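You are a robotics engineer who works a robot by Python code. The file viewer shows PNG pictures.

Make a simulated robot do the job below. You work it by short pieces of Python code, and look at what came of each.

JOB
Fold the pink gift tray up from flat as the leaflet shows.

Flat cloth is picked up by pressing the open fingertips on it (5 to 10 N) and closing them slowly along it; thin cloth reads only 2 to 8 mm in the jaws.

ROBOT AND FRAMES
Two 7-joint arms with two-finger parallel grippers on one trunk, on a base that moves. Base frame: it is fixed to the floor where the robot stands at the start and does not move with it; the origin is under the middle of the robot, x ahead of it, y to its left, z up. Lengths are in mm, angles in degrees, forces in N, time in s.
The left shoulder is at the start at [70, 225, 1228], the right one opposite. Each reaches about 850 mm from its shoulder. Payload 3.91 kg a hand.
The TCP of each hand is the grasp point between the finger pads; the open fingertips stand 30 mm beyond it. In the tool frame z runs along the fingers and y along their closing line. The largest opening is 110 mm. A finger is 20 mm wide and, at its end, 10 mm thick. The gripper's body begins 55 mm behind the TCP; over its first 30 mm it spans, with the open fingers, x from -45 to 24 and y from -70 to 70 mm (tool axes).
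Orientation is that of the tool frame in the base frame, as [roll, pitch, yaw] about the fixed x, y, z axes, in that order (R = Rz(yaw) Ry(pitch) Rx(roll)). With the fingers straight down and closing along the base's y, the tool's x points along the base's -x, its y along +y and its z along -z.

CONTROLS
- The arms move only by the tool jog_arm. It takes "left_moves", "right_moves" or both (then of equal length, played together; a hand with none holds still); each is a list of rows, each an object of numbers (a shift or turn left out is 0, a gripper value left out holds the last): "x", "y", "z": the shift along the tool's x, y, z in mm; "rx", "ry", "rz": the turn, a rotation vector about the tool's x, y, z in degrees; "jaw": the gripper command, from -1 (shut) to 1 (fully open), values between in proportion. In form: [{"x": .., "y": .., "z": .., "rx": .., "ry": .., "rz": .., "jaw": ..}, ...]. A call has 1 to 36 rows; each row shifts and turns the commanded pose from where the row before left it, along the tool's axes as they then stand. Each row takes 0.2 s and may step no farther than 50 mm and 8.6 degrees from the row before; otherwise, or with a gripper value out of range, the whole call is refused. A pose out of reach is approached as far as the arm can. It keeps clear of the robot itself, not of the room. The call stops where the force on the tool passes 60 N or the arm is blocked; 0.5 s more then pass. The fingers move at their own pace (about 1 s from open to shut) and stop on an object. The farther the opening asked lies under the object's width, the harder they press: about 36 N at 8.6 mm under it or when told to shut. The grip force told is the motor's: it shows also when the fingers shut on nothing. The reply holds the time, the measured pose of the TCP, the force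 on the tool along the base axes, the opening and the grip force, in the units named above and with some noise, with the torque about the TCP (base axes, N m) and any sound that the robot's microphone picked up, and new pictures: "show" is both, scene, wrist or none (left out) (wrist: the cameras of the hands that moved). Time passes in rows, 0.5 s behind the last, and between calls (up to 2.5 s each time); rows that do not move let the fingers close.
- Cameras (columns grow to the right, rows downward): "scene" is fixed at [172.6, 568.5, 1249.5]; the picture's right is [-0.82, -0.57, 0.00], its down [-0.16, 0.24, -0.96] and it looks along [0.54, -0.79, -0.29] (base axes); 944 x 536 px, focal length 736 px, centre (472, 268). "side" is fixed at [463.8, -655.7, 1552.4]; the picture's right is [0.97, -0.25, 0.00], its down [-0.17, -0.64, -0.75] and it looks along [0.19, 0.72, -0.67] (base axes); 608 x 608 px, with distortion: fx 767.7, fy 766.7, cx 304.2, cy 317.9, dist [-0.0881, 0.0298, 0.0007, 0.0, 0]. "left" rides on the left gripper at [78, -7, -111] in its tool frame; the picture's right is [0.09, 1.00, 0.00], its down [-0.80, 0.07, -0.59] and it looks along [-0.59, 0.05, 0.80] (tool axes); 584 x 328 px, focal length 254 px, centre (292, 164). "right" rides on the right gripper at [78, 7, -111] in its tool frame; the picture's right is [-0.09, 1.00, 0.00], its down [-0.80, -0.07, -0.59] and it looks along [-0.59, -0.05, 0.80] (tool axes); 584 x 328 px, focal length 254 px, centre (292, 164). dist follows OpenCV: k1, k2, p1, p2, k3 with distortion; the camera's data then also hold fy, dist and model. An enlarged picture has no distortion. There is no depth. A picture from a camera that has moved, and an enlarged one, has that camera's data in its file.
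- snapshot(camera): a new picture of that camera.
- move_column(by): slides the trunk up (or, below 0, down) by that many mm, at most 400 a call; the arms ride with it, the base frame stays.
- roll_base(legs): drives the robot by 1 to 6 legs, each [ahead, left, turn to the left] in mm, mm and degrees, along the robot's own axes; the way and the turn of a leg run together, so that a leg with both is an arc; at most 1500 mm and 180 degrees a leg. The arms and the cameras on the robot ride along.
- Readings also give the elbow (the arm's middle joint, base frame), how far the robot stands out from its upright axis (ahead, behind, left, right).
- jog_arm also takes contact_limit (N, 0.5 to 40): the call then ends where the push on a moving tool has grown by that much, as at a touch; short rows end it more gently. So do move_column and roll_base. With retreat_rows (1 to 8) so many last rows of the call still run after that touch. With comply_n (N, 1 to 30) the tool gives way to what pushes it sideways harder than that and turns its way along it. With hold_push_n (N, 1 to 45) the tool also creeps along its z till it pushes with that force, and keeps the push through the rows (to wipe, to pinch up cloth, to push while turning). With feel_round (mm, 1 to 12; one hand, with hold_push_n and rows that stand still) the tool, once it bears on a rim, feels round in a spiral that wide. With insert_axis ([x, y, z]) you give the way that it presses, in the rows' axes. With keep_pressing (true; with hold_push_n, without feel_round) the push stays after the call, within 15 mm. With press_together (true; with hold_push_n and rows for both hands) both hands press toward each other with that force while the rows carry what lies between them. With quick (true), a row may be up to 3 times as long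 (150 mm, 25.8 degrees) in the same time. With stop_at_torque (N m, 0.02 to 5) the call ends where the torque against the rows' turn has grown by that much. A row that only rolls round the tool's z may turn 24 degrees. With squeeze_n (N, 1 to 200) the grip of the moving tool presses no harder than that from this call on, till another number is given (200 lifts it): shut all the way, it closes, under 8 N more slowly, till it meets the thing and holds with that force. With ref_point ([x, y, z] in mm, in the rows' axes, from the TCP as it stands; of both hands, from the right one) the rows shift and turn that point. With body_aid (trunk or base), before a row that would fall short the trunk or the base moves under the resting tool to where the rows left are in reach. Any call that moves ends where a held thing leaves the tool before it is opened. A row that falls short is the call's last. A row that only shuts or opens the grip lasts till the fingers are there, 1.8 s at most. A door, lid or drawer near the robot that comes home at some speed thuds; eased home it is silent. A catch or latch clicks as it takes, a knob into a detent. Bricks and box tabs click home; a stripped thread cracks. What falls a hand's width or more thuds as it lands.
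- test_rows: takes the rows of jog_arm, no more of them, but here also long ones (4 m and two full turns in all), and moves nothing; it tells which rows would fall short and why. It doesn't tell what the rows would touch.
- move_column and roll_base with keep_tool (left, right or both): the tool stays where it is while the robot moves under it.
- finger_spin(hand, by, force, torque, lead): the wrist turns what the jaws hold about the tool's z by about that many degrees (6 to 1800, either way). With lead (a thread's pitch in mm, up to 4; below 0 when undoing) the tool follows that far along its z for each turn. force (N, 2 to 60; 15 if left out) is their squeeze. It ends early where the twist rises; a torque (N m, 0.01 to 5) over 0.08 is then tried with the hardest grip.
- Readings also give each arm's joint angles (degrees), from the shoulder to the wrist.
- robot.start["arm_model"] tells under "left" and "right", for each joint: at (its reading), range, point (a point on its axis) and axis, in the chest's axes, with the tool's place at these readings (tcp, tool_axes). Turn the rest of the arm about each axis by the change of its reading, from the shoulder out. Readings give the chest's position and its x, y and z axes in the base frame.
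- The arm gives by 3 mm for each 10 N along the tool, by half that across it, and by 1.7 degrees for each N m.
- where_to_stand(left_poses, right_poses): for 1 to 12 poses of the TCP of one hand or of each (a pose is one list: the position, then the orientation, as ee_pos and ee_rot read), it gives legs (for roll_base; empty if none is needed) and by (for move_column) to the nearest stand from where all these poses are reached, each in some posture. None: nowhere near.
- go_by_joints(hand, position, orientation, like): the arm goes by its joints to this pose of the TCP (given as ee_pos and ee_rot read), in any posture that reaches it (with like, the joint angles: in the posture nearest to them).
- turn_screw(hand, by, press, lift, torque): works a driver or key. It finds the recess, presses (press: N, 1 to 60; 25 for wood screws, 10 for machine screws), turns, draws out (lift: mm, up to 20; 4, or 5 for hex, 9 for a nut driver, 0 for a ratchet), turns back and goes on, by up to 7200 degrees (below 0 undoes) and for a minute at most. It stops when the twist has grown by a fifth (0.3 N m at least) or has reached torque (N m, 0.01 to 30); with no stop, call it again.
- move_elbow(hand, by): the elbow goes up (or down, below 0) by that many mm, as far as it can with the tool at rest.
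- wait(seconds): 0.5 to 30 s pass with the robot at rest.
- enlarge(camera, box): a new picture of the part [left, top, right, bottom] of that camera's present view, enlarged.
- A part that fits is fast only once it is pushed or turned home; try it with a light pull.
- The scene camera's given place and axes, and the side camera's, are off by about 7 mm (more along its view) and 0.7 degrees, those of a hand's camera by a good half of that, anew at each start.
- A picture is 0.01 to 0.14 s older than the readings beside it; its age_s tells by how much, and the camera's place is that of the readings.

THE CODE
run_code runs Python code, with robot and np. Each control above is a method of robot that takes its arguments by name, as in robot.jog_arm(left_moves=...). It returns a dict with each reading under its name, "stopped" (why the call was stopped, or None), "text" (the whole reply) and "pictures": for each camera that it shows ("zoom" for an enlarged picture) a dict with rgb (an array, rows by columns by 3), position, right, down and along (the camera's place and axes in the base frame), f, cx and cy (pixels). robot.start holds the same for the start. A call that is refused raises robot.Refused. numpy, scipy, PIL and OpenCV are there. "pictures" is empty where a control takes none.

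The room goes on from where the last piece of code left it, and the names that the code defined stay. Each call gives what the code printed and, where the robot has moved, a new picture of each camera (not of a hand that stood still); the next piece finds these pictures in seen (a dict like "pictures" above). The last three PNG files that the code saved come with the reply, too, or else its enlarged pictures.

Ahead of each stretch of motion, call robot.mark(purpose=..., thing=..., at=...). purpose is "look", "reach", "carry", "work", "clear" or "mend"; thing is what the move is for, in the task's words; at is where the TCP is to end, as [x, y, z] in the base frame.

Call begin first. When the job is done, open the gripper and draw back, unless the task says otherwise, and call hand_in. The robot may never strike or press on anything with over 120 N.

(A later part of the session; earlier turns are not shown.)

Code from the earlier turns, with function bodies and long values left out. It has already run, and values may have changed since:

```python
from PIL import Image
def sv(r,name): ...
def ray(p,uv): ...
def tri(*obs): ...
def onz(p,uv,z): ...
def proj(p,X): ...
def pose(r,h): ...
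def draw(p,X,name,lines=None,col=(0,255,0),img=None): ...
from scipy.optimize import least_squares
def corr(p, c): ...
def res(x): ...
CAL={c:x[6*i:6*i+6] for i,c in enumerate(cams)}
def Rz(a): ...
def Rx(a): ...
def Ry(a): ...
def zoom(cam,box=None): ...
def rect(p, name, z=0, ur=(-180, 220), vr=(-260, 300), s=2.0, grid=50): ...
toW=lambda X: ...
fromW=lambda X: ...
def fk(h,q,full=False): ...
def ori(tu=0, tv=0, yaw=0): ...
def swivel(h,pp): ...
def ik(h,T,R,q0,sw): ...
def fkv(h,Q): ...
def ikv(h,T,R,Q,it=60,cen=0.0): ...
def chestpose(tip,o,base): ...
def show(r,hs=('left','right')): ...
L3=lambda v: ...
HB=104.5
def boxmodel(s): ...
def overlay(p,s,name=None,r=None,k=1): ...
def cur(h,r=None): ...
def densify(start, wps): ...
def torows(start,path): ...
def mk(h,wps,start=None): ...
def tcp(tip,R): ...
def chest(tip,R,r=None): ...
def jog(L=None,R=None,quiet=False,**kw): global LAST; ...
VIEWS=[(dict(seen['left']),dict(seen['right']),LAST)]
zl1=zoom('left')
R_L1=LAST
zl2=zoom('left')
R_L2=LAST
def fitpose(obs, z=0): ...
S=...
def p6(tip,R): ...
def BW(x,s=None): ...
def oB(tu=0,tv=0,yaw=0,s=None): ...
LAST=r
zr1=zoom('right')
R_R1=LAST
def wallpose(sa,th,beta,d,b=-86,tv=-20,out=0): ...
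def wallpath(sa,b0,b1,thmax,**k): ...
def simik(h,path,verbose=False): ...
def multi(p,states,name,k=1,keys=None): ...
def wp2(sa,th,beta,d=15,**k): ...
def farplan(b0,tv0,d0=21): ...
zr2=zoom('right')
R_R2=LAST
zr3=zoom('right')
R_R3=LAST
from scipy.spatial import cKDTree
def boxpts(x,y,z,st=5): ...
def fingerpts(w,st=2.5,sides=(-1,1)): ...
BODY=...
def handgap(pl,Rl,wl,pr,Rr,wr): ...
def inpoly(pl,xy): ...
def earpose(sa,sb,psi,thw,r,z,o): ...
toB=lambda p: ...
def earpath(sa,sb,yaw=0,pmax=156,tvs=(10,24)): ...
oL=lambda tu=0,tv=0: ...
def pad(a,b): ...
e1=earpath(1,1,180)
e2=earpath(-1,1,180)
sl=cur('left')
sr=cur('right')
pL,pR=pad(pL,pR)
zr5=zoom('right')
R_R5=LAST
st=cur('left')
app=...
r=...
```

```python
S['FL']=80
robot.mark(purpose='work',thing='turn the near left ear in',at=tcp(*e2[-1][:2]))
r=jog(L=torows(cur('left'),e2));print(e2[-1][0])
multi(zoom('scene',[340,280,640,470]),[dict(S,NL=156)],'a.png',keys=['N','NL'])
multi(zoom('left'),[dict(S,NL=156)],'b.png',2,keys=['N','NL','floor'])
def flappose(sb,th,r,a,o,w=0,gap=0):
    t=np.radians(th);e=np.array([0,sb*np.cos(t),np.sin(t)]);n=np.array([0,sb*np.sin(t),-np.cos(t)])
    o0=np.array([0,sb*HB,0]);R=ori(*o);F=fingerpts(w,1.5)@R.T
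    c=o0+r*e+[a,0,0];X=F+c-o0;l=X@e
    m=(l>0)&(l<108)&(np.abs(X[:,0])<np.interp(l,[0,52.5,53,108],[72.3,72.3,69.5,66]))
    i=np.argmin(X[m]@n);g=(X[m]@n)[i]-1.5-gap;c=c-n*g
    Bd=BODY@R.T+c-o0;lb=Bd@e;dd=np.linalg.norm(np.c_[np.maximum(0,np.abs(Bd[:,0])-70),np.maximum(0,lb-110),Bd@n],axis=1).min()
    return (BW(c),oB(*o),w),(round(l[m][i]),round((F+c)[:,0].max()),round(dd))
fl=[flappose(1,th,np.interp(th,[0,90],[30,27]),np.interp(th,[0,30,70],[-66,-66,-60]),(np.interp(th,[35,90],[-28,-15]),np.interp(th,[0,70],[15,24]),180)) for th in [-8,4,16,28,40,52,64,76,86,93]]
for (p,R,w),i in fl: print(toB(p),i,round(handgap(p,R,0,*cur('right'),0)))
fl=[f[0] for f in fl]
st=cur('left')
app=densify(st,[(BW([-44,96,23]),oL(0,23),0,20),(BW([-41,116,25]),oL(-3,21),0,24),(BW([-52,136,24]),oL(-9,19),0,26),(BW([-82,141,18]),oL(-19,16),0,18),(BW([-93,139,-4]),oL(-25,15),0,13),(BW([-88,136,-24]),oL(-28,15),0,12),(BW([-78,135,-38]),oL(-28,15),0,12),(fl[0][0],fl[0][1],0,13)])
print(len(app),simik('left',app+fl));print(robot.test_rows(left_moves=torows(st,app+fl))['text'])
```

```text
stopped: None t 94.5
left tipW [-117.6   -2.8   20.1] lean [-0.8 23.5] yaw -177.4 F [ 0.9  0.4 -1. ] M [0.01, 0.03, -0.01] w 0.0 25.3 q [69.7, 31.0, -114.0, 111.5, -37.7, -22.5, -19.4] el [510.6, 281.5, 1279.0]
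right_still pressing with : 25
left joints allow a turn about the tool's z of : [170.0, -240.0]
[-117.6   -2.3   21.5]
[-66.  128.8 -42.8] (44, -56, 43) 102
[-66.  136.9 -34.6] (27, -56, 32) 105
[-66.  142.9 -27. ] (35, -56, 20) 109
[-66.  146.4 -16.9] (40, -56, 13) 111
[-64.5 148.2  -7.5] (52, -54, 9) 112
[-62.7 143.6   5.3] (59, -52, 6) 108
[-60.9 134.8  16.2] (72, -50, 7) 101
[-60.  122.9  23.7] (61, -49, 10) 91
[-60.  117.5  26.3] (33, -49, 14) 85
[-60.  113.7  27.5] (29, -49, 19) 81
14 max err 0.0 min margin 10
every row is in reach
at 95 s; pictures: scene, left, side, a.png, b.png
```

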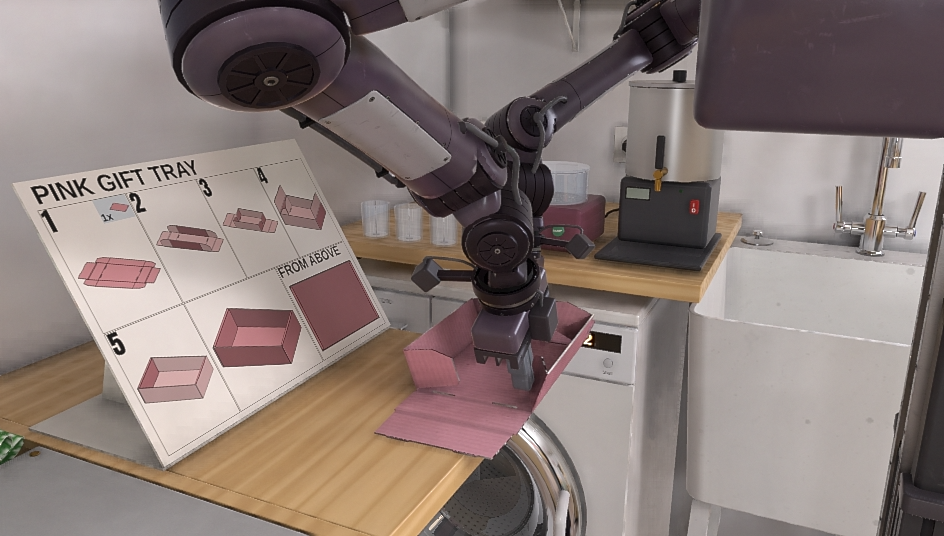

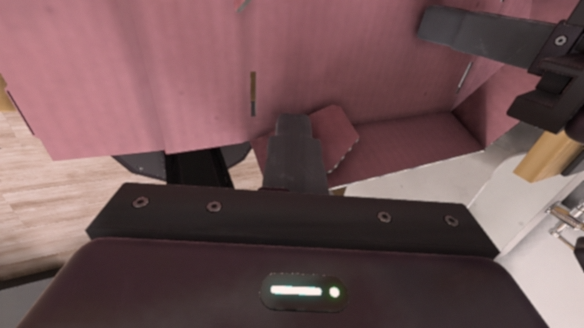

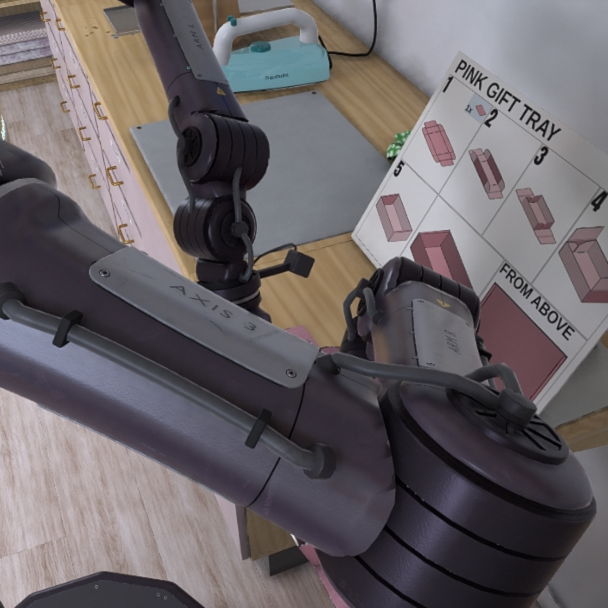

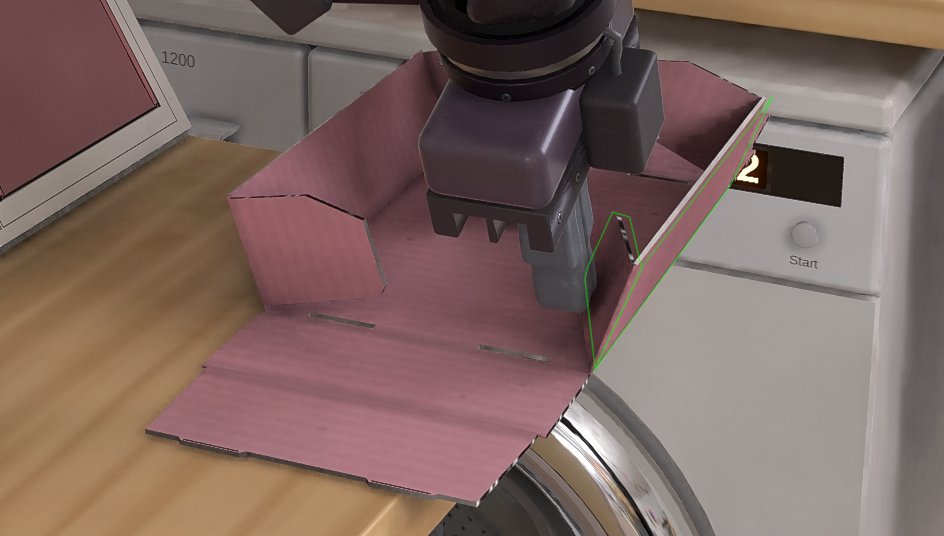

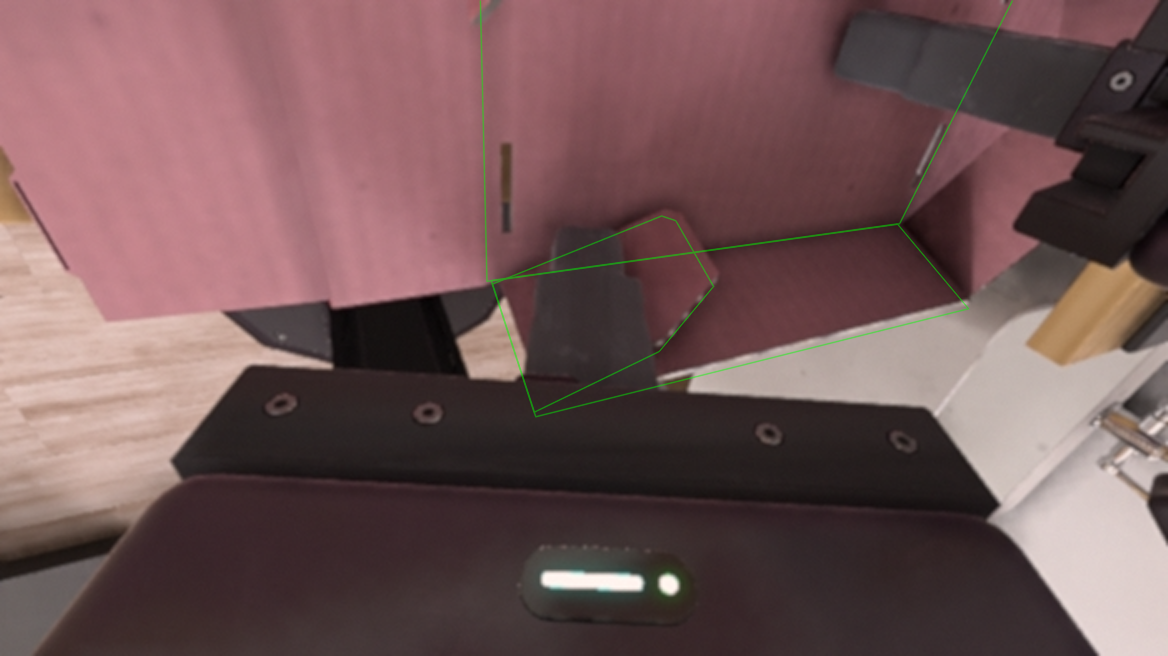

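```python
S['NL']=80
def polypts(v,st=3):
    c=v.mean(0);o=[]
    for a,b in zip(v,np.roll(v,-1,0)):
        n=max(2,int(np.linalg.norm(b-a)/st));E=np.linspace(a,b,n)
        for f in np.linspace(0,1,10)[1:]: o.append(c+(E-c)*f)
    return np.vstack(o)
def clear(pose_,s,skipF=(),skipB=()):
    p,R,w=pose_;M=boxmodel(s);out=[]
    for pts_,skip in((fingerpts(w or 0,3),skipF),(BODY,skipB)):
        T=cKDTree(pts_@R.T+p);d={k:T.query(polypts(v))[0].min() for k,v in M.items() if not k.startswith('slot') and k not in skip}
        k=min(d,key=d.get);out.append((k,round(d[k])))
    X=np.vstack([fingerpts(w or 0,3),BODY])@R.T+p
    dt=np.linalg.norm(np.c_[np.maximum(0,-108-X[:,0]),np.maximum(0,-137-X[:,1]),np.maximum(0,X[:,2]+2)],axis=1).min()
    return out,round(dt)
def flappath(sb,yaw,ths):
    return [flappose(sb,th,np.interp(th,[0,60,90],[40,32,30]),np.interp(th,[0,25,70],[-67,-66,-52]),(np.interp(th,[35,90],[-34,-14]),sb*np.interp(th,[0,45,70,92],[22,32,32,26]),yaw)) for th in ths]
thsE=[-7,4,16,28,40,52,64,76,86,93]
fl=flappath(1,180,thsE)
for th,(ps,i) in zip(thsE,fl): print(toB(ps[0]),i,clear(ps,dict(S,L=max(th,0)),('L','Ls','Li')))
fl=[f[0] for f in fl]
app=densify(st,[(BW([-44,96,23]),oL(0,23),0,20),(BW([-41,117,25]),oL(-4,22),0,24),(BW([-52,140,24]),oL(-11,22),0,28),(BW([-82,147,18]),oL(-23,22),0,18),(BW([-93,147,-3]),oL(-31,22),0,13),(BW([-86,143,-24]),oL(-34,22),0,12),(fl[0][0],fl[0][1],0,12)])
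for a in app: print(toB(a[0]),clear(a,S))
print(len(app),simik('left',app+fl));print(robot.test_rows(left_moves=torows(st,app+fl))['text'])
```

```text
[-67.  140.7 -33.2] (49, -57, 48) ([('floor', 32), ('N', 24)], 15)
[-66.8 145.8 -24.7] (39, -57, 38) ([('floor', 36), ('N', 33)], 15)
[-66.4 148.3 -15.3] (44, -56, 28) ([('floor', 35), ('Li', 32)], 15)
[-65.1 148.7  -5.8] (51, -55, 21) ([('NL', 34), ('Li', 25)], 13)
[-61.3 147.1   3.1] (58, -50, 15) ([('NL', 31), ('Li', 19)], 11)
[-57.6 142.8  12. ] (71, -46, 11) ([('NL', 26), ('Li', 15)], 15)
[-53.9 132.   21.9] (64, -43, 11) ([('NL', 14), ('Li', 15)], 22)
[-52.  123.5  27.1] (36, -41, 14) ([('NL', 5), ('Li', 17)], 26)
[-52.  117.5  29.4] (37, -41, 17) ([('NL', 0), ('Li', 20)], 28)
[-52.  113.4  30.5] (32, -41, 21) ([('NL', 1), ('Li', 24)], 30)
[-49.   87.2  21.6] ([('NL', 0), ('NL', 44)], 20)
[-44.  96.  23.] ([('NL', 0), ('NL', 49)], 21)
[-41. 117.  25.] ([('NL', 0), ('NL', 58)], 23)
[-52. 140.  24.] ([('L', 19), ('NL', 67)], 24)
[-67.  143.5  21. ] ([('L', 15), ('NL', 71)], 27)
[-82. 147.  18.] ([('L', 17), ('N', 74)], 37)
[-87.5 147.    7.5] ([('L', 10), ('N', 67)], 37)
[-93. 147.  -3.] ([('L', 10), ('N', 62)], 41)
[-89.5 145.  -13.5] ([('L', 12), ('N', 52)], 38)
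[-86. 143. -24.] ([('L', 15), ('N', 44)], 34)
[-76.5 141.9 -28.6] ([('L', 9), ('N', 33)], 25)
[-67.  140.7 -33.2] ([('L', 3), ('N', 24)], 15)
12 max err 0.0 min margin 10
every row is in reach
at 95 s; pictures: scene, side
```

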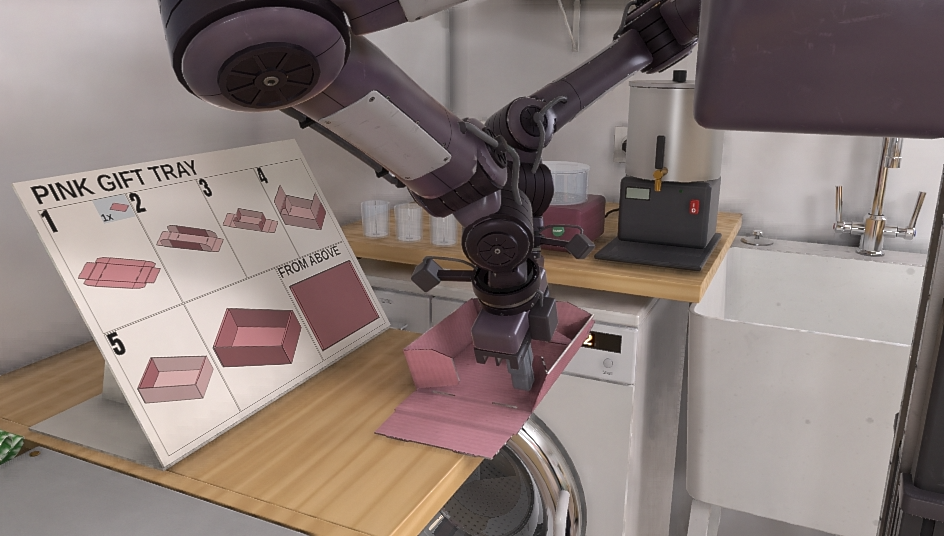

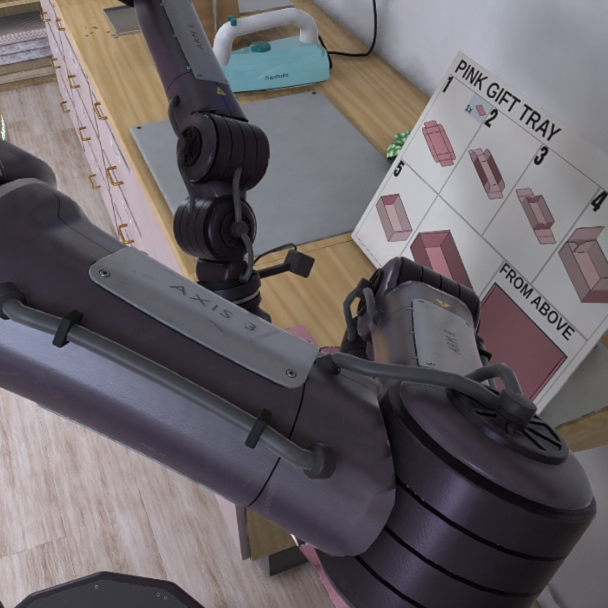

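```python
robot.mark(purpose='reach',thing='left end wall of the tray',at=tcp(*app[-1][:2]))
r=jog(L=torows(st,app[:-1]));print(app[-2][0])
overlay(zoom('scene',[340,280,640,470]),S,'a.png',LAST)
if not r['stopped']:
    robot.mark(purpose='work',thing='raise the left end wall',at=tcp(*fl[-1][:2]))
    r=jog(L=torows(cur('left'),fl),contact_limit=9);print(fl[-1][0]);show(r,['right'])
    s=dict(S,L=92,NL=92,FL=92)
    overlay(zoom('scene',[340,260,640,470]),s,'b.png',LAST)
    overlay(zoom('right'),s,'c.png',LAST,2)
```

```text
stopped: None t 97.7
left tipW [-143.1   60.6  -28.4] lean [-34.7  21.3] yaw 171.4 F [0.7 0.3 0.1] M [0.01, -0.0, 0.02] w 0.0 25.6 q [50.5, 32.6, -138.8, 112.5, 45.3, -56.6, -90.2] el [451.7, 287.6, 1204.4]
right_still pressing with : 25
left joints allow a turn about the tool's z of : [90.0, -350.0]
[-142.6   59.7  -28.6]
stopped: stopped in row 9 (left hand): the force on the tool changed by as much as was asked; the commanded pose now lies on the row's line, as far along as the tool got t 102.0
left tipW [-118.    46.5   23.3] lean [-20.7  29.5] yaw 171.8 F [ 0.8  1.1 -1.4] M [0.0, 0.0, 0.03] w 0.0 25.2 q [55.3, 49.9, -116.0, 122.6, -5.0, -40.0, -61.9] el [420.6, 349.3, 1250.7]
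right_still pressing with : 25
left joints allow a turn about the tool's z of : [130.0, -320.0]
stopped in row 9 (left hand) : the force on the tool changed by as much as was asked; the commanded pose now lies on the row's line, as far along as the tool got
[-117.    32.2   30.5]
stopped: stopped in row 9 (left hand): the force on the tool changed by as much as was asked; the commanded pose now lies on the row's line, as far along as the tool got t 102.0
right tipW [ -50.2 -106.3    1.5] lean [ -0.5 -10.3] yaw 2.3 F [ 1.7 -0.4 24.7] M [-0.03, 0.0, -0.09] w 0.0 28.4 q [66.6, 43.5, -103.7, 102.8, -54.8, -17.0, 139.0] el [565.9, -496.8, 1287.5]
right_still pressing with : 25
left joints allow a turn about the tool's z of : [130.0, -320.0]
stopped in row 9 (left hand) : the force on the tool changed by as much as was asked; the commanded pose now lies on the row's line, as far along as the tool got
at 102 s; pictures: scene, left, side, a.png, b.png, c.png
```

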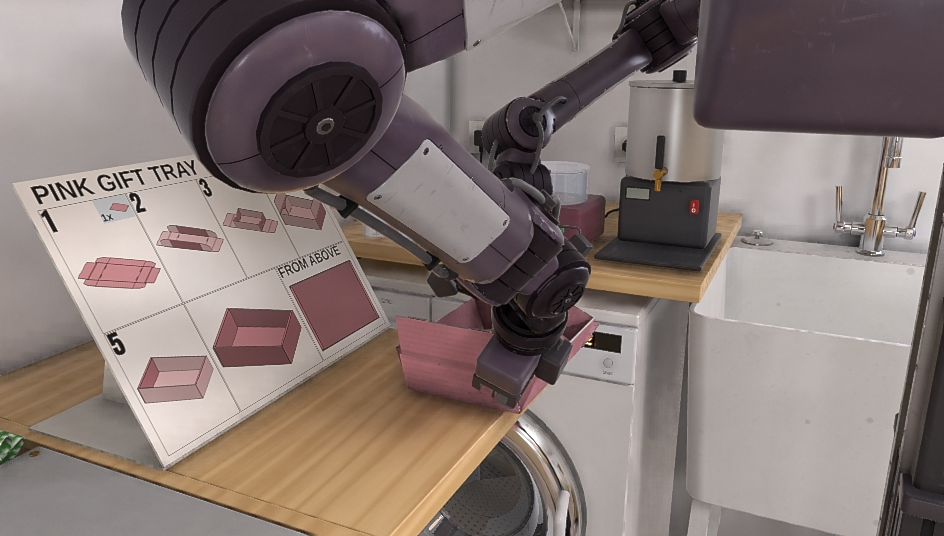

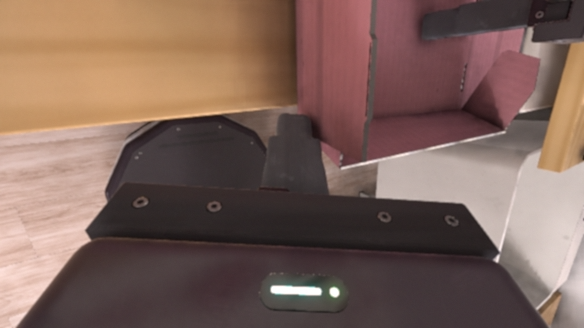

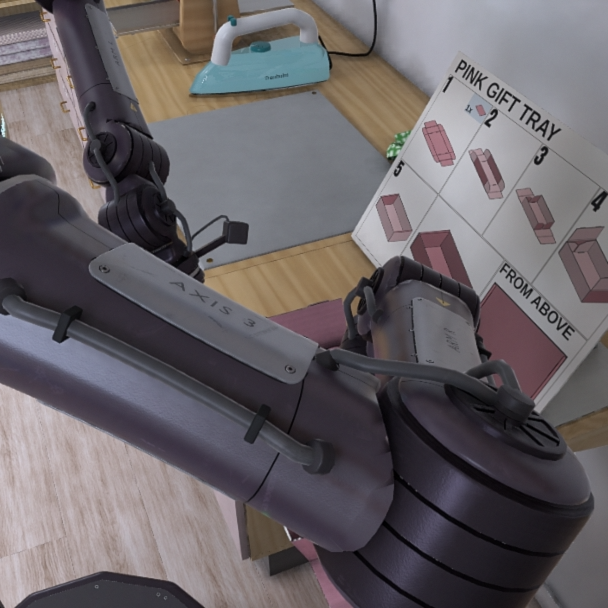

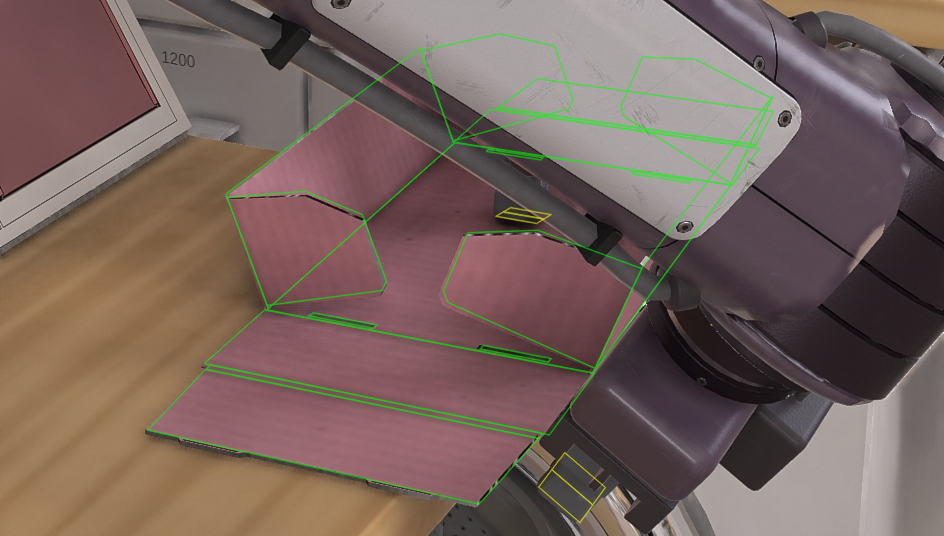

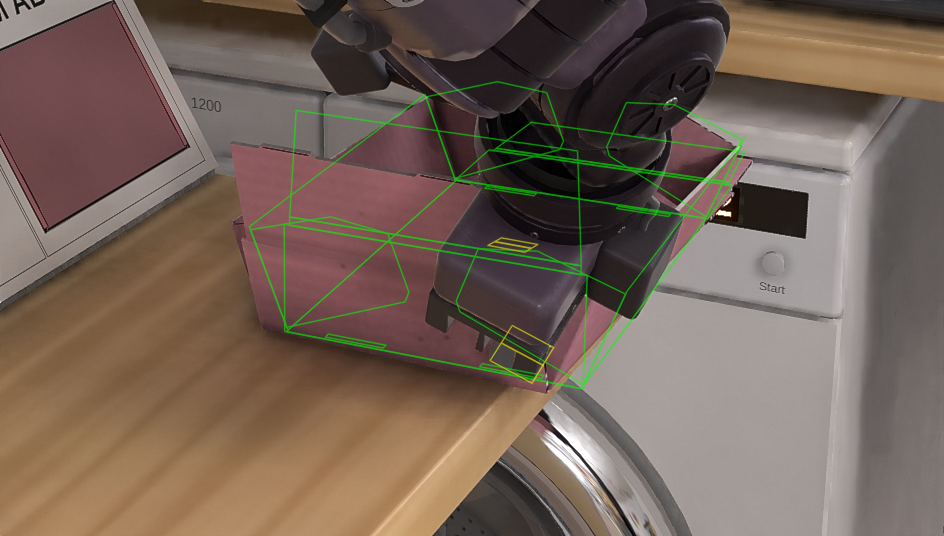

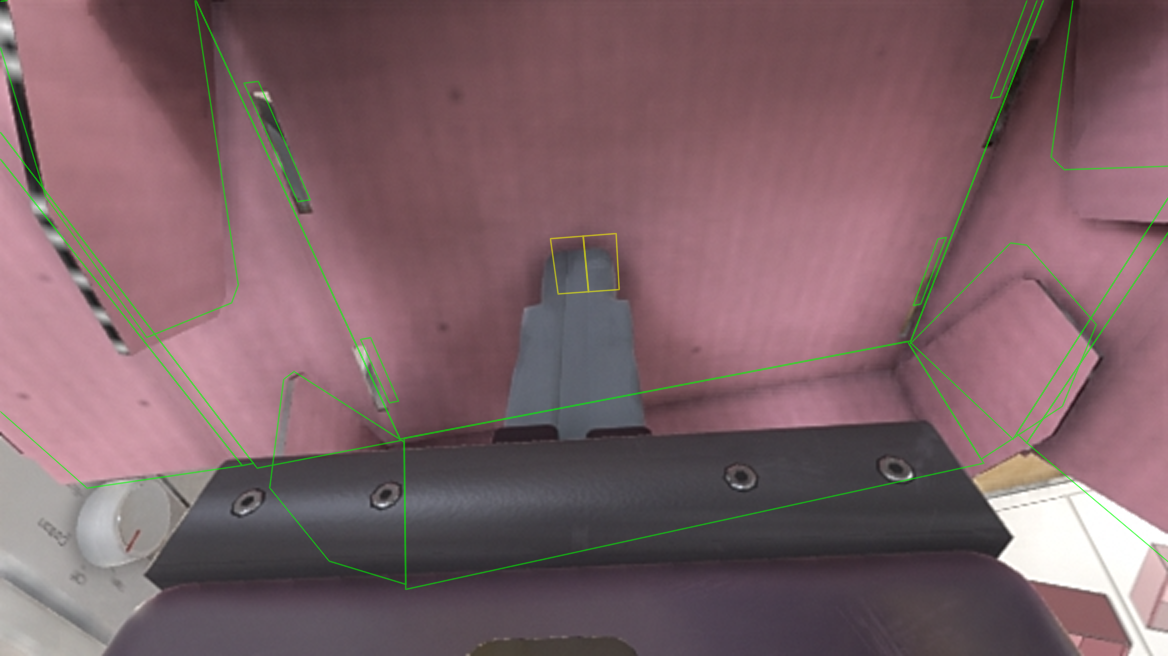

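```python
print(LAST['text'])
zs=zoom('scene',[380,295,620,430]);Image.fromarray(zs['rgb']).save('a.png')
zl=zoom('left');overlay(zl,None,'b.png',LAST,2)
zr=zoom('right');overlay(zr,None,'c.png',LAST,2);R_R6=LAST;zr6=zr
```

```text
time_s: 102.0
left_ee_pos: [532.8, -39.5, 921.4]
left_ee_rot: [151.4, -19.6, 10.8]
left_force: [0.6, 1.2, -1.4]
left_moment: [0.0, 0.0, 0.03]
left_gripper_width: 0.0
left_grasp_force: 25.2
left_joint angles: [55.3, 49.9, -116.0, 122.6, -5.0, -40.0, -61.9]
left_elbow: [420.6, 349.3, 1250.7]
right_ee_pos: [634.6, -198.2, 904.3]
right_ee_rot: [169.7, 0.9, -169.3]
right_force: [1.7, -0.1, 24.7]
right_still pressing with: 25
right_moment: [-0.03, 0.0, -0.09]
right_gripper_width: 0.0
right_grasp_force: 28.4
right_joint angles: [66.6, 43.5, -103.7, 102.8, -54.8, -17.0, 139.0]
right_elbow: [565.9, -496.8, 1287.5]
left joints allow a turn about the tool's z of: [130.0, -320.0]
trunk travel left (down, up): [-874.0, 66.0]
robot x, y, heading: [237.0, -117.7, 6.9]
stands out: [461.0, 265.0, 518.0, 489.0]
chest position: [241.3, -115.7, 1378.0]
chest axes: [[0.993, 0.1177, -0.0019], [-0.1177, 0.993, -0.001], [0.0018, 0.0012, 1.0]]
stopped in row 9 (left hand): the force on the tool changed by as much as was asked; the commanded pose now lies on the row's line, as far along as the tool got
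at 102 s; pictures: a.png, b.png, c.png
```

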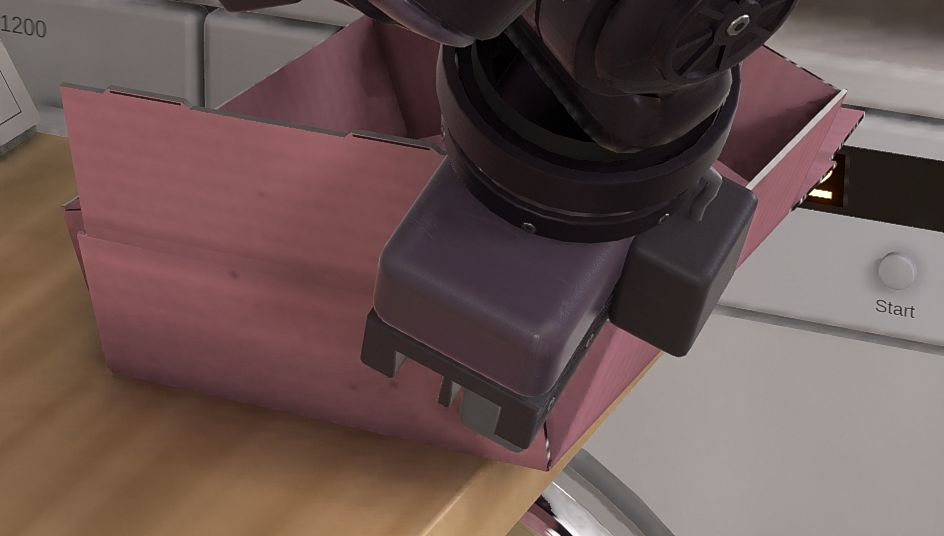

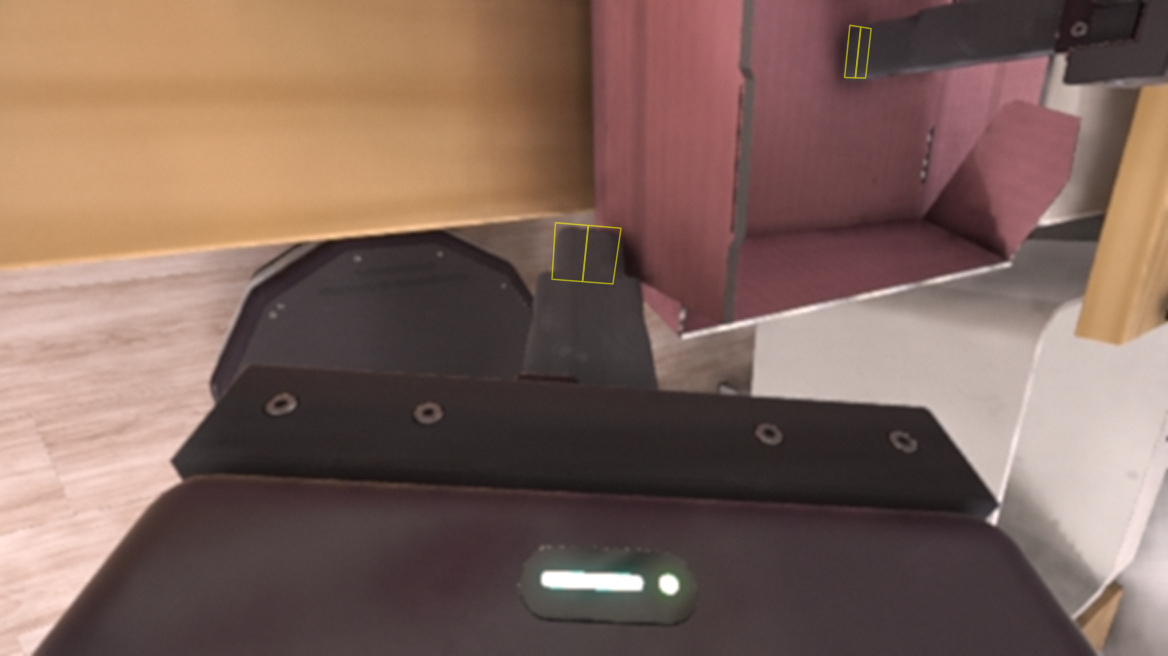

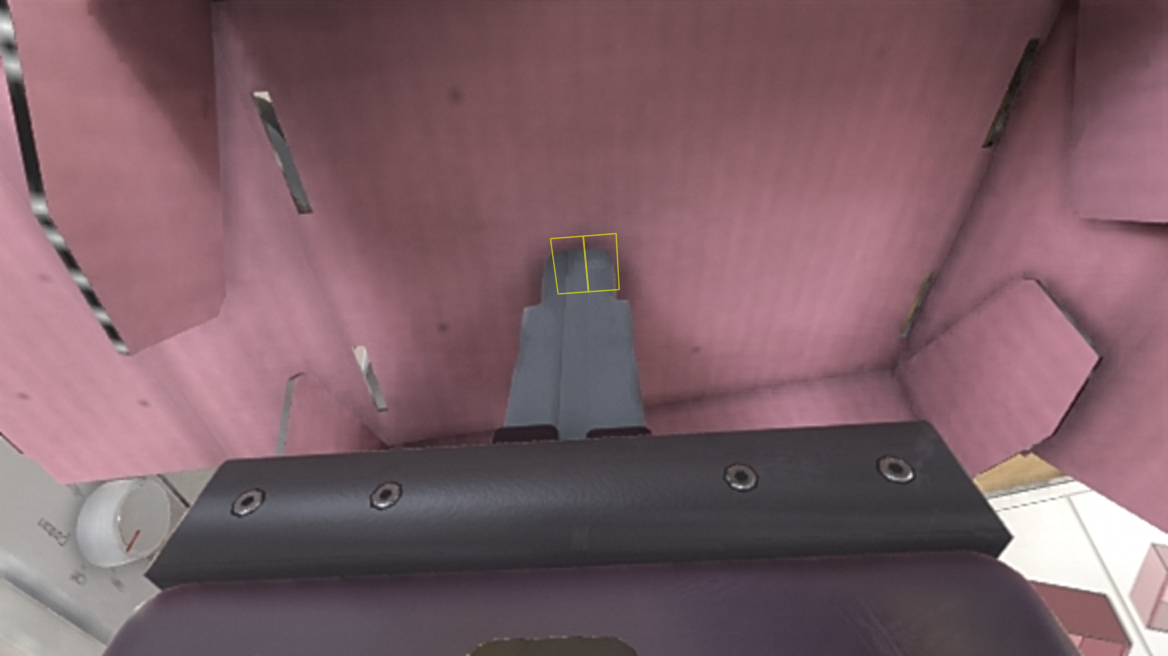

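```python
V=[ # cam, raw pic, epoch, [(a,sb,u,v)] in 2x pixels
('left',zl1['raw'],0,[(52.5,1,423,47),(23.5,1,434,153),(52.5,-1,1116,105),(23.5,-1,1055,202),(-23.5,-1,979,316),(-52.5,-1,941,372),(-52.5,1,453,343)]),
('left',zl2['raw'],0,[(52.5,1,407,69),(23.5,1,419,179),(52.5,-1,1136,139),(23.5,-1,1069,235),(-23.5,-1,988,347),(-52.5,-1,947,404)]),
('right',zr1['raw'],1,[(-52.5,-1,572,185),(-23.5,-1,577,235),(-52.5,1,926,103),(-23.5,1,909,154)]),
('right',zr5['raw'],1,[(-52.5,-1,256,110),(-23.5,-1,305,222),(23.5,-1,366,354),(52.5,-1,394,414),(-52.5,1,1041,8),(-23.5,1,996,124),(23.5,1,943,256),(52.5,1,921,320)]),
('right',zr6['raw'],2,[(-52.5,-1,261,92),(-23.5,-1,306,213),(23.5,-1,360,346),(52.5,-1,383,410),(-52.5,1,1034,40),(-23.5,1,987,147),(23.5,1,928,275),(52.5,1,903,337)]),
('left',zl['raw'],2,[(-23.5,-1,932,128),(-52.5,-1,923,184)])]
def intool(pic,r,h):
    p,R=pose(r,h);q=dict(pic)
    q['position']=R.T@(pic['position']-p)
    for k in('right','down','along'):q[k]=R.T@pic[k]
    return q
NOM={}
for h,l in(('left',[(robot.start['pictures']['left'],robot.start),(zl1['raw'],R_L1),(zl2['raw'],R_L2),(zl['raw'],LAST),(VIEWS[0][0],VIEWS[0][2])]),('right',[(robot.start['pictures']['right'],robot.start),(zr1['raw'],R_R1),(zr2['raw'],R_R2),(zr3['raw'],R_R3),(zr5['raw'],R_R5),(zr6['raw'],R_R6)])):
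    qs=[intool(p,r,h) for p,r in l];print(h,np.array([q['position'] for q in qs]))
    NOM[h]=dict(qs[0],**{k:np.mean([q[k] for q in qs],0) for k in('position','right','down','along')})
FT={'left':[((10,-55,30),(405,216)),((-10,-55,30),(413,272)),((10,55,30),(765,243)),((-10,55,30),(750,293))],
'right':[((10,-55,30),(400,265)),((-10,-55,30),(415,312)),((10,55,30),(765,236)),((-10,55,30),(758,285))]}
def res(x):
    C={'left':x[:6],'right':x[6:12]};E=x[12:21].reshape(3,3);sbv,z,fs=x[21:24];N=x[24:].reshape(-1,6);r=[]
    for c in C.values(): r+=list(c/np.array([2.5,2.5,4,.3,.3,.3]))
    r+=list((E[0]-[0,0,0])/[1.5,1.5,.4])+list((E[1]-E[0]-[-60.5,-79,2.3])/[1,1,.4])+[(sbv-100.9)/.3,(z-0)/1,(fs-.95)/.05]
    r+=list((N/np.array([.8,.8,.8,.15,.15,.15])).ravel())
    for (c,p,e,ob),n in zip(V,N):
        q=corr(corr(p,C[c]),n)
        X=fromW(np.array([[a,sb*sbv,z] for a,sb,_,_ in ob])@Rz(E[e,2]).T+[E[e,0],E[e,1],0])
        r+=list((proj(q,X)-np.array([o[2:] for o in ob])/2).ravel()/.7)
    for c in C:
        r+=list((proj(corr(NOM[c],C[c]),np.array([f[0] for f in FT[c]],float)*[fs,1,1])-np.array([f[1] for f in FT[c]])/2).ravel()/1.)
    return np.array(r)
x0=np.r_[np.zeros(12),0,0,0,-60.5,-79,2.3,-55,-79,-3,100.9,0,.95,np.zeros(6*len(V))]
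s=least_squares(res,x0);x=s.x;np.set_printoptions(precision=2);print(x[:6],x[6:12],x[12:21],x[21:24],'\n',x[24:].reshape(-1,6),np.abs(s.fun).max(),s.cost);np.set_printoptions(precision=1)
CAL['left']=x[:6];CAL['right']=x[6:12]
Sx=fitpose([(zs,(113,373),(72.3,105.5)),(zs,(548,470),(-72.3,105.5))],z=-1.5)
S.update(u=x[18],v=x[19],yaw=x[20]);print(toB(cur('left')[0]),toB(cur('right')[0]))
overlay(zs,dict(S,L=72),'a.png',LAST);overlay(zoom('left'),dict(S,L=72),'b.png',LAST,2);
```

```text
left [[  77.9   -6.3 -110.8]
 [  79.8   -7.  -111.2]
 [  80.4   -6.6 -111.7]
 [  79.1   -7.5 -112. ]
 [  77.    -6.2 -112.1]]
right [[  76.8    6.7 -111.4]
 [  78.3    7.2 -111.4]
 [  78.3    4.2 -111.9]
 [  79.9    7.5 -111. ]
 [  77.6    5.6 -111.1]
 [  78.4    6.3 -110.1]]
[-0.82  1.74 -0.47 -0.05 -0.02  0.21] [ 2.44 -5.4   1.65 -0.33 -0.23 -0.12] [ -0.91  -1.76   0.03 -60.63 -81.09   2.3  -54.62 -77.72  -1.27] [101.3   -1.73   0.92] 
 [[-0.47  0.38 -0.69 -0.01 -0.07  0.  ]
 [ 0.25 -0.4  -0.59  0.02  0.09  0.  ]
 [-0.57 -0.03 -0.18  0.03 -0.07 -0.02]
 [ 0.78 -0.26 -0.24 -0.07  0.02 -0.03]
 [-0.11 -0.02 -0.26 -0.06 -0.03 -0.03]
 [-0.22 -0.2   0.06  0.03 -0.04 -0.03]] 2.365563442064099 37.03894434725157
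pose [-53.5 -76.5  -0.6] res [ 1.6 -0.  -1.6  0. ]
[-66.1 122.7  23.3] [  5.  -28.5   1.5]
at 102 s; pictures: a.png, b.png
```

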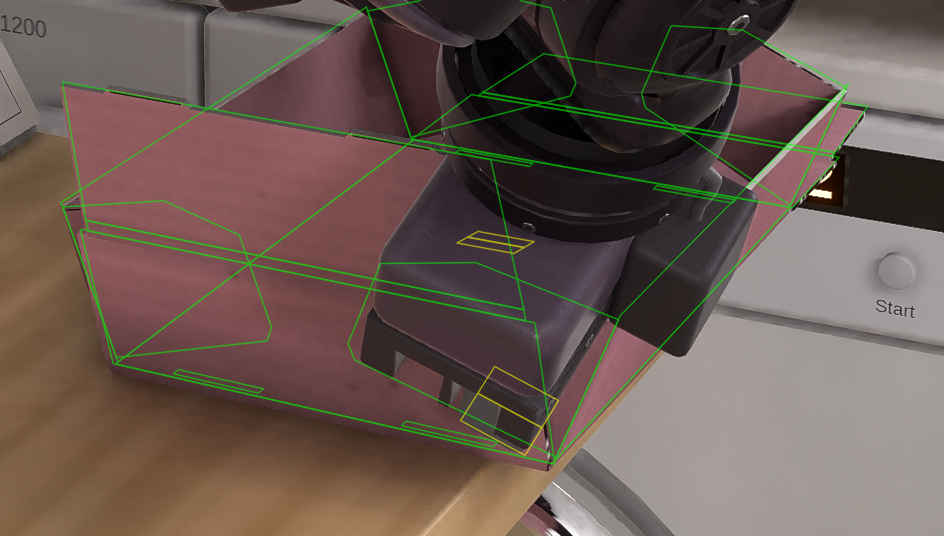

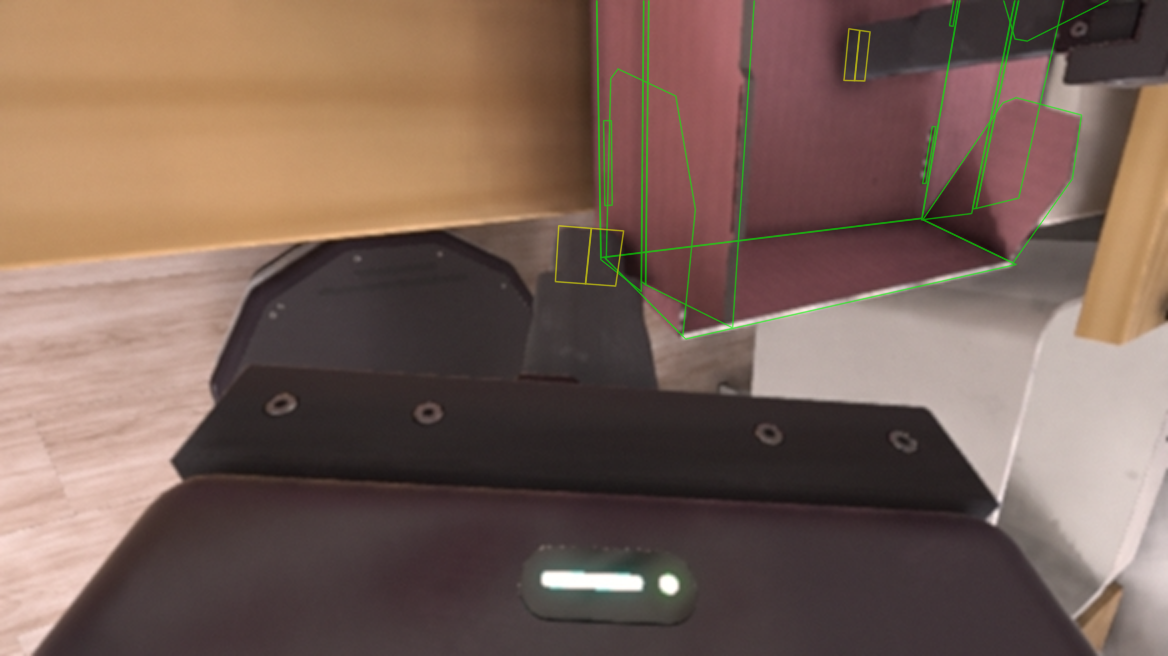

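```python
Z0=-1.0;S['z']=-1.0
fl=[flappose(1,th,r_,a_,(tu,tv,180))[0] for th,r_,a_,tu,tv in[(77,29,-65,-18,30),(85,30,-64,-15,29),(92,30,-63,-12,28)]]
for f in fl: print(toB(f[0]))
robot.mark(purpose='work',thing='raise the left end wall',at=tcp(*fl[-1][:2]))
r=jog(L=torows(cur('left'),fl),contact_limit=7);print(fl[-1][0]);show(r,['right'])
s=dict(S,L=92,NL=92,FL=92)
overlay(zoom('scene',[380,280,620,430]),s,'a.png',LAST)
overlay(zoom('left'),s,'b.png',LAST,2)
overlay(zoom('right'),s,'c.png',LAST,2);
```

```text
[-65.  122.5  25.6]
[-64.  118.   28.9]
[-63.  113.7  30.3]
stopped: None t 103.2
left tipW [-116.2   38.9   30.4] lean [-11.4  28.4] yaw 172.8 F [-0.9  1.2  0.3] M [0.02, 0.02, -0.01] w 0.0 25.6 q [60.0, 47.3, -110.2, 120.7, -24.9, -32.2, -46.5] el [439.7, 343.9, 1263.7]
right_still pressing with : 25
left joints allow a turn about the tool's z of : [140.0, -290.0]
[-115.1   37.4   30.3]
stopped: None t 103.2
right tipW [ -50.3 -106.4    1.5] lean [ -0.5 -10.2] yaw 2.4 F [ 2.6 -1.2 23.6] M [-0.07, -0.06, -0.06] w 0.0 28.2 q [66.6, 43.5, -103.7, 102.8, -54.8, -17.0, 138.9] el [565.9, -496.8, 1287.5]
right_still pressing with : 25
left joints allow a turn about the tool's z of : [140.0, -290.0]
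at 103 s; pictures: scene, left, side, a.png, b.png, c.png
```

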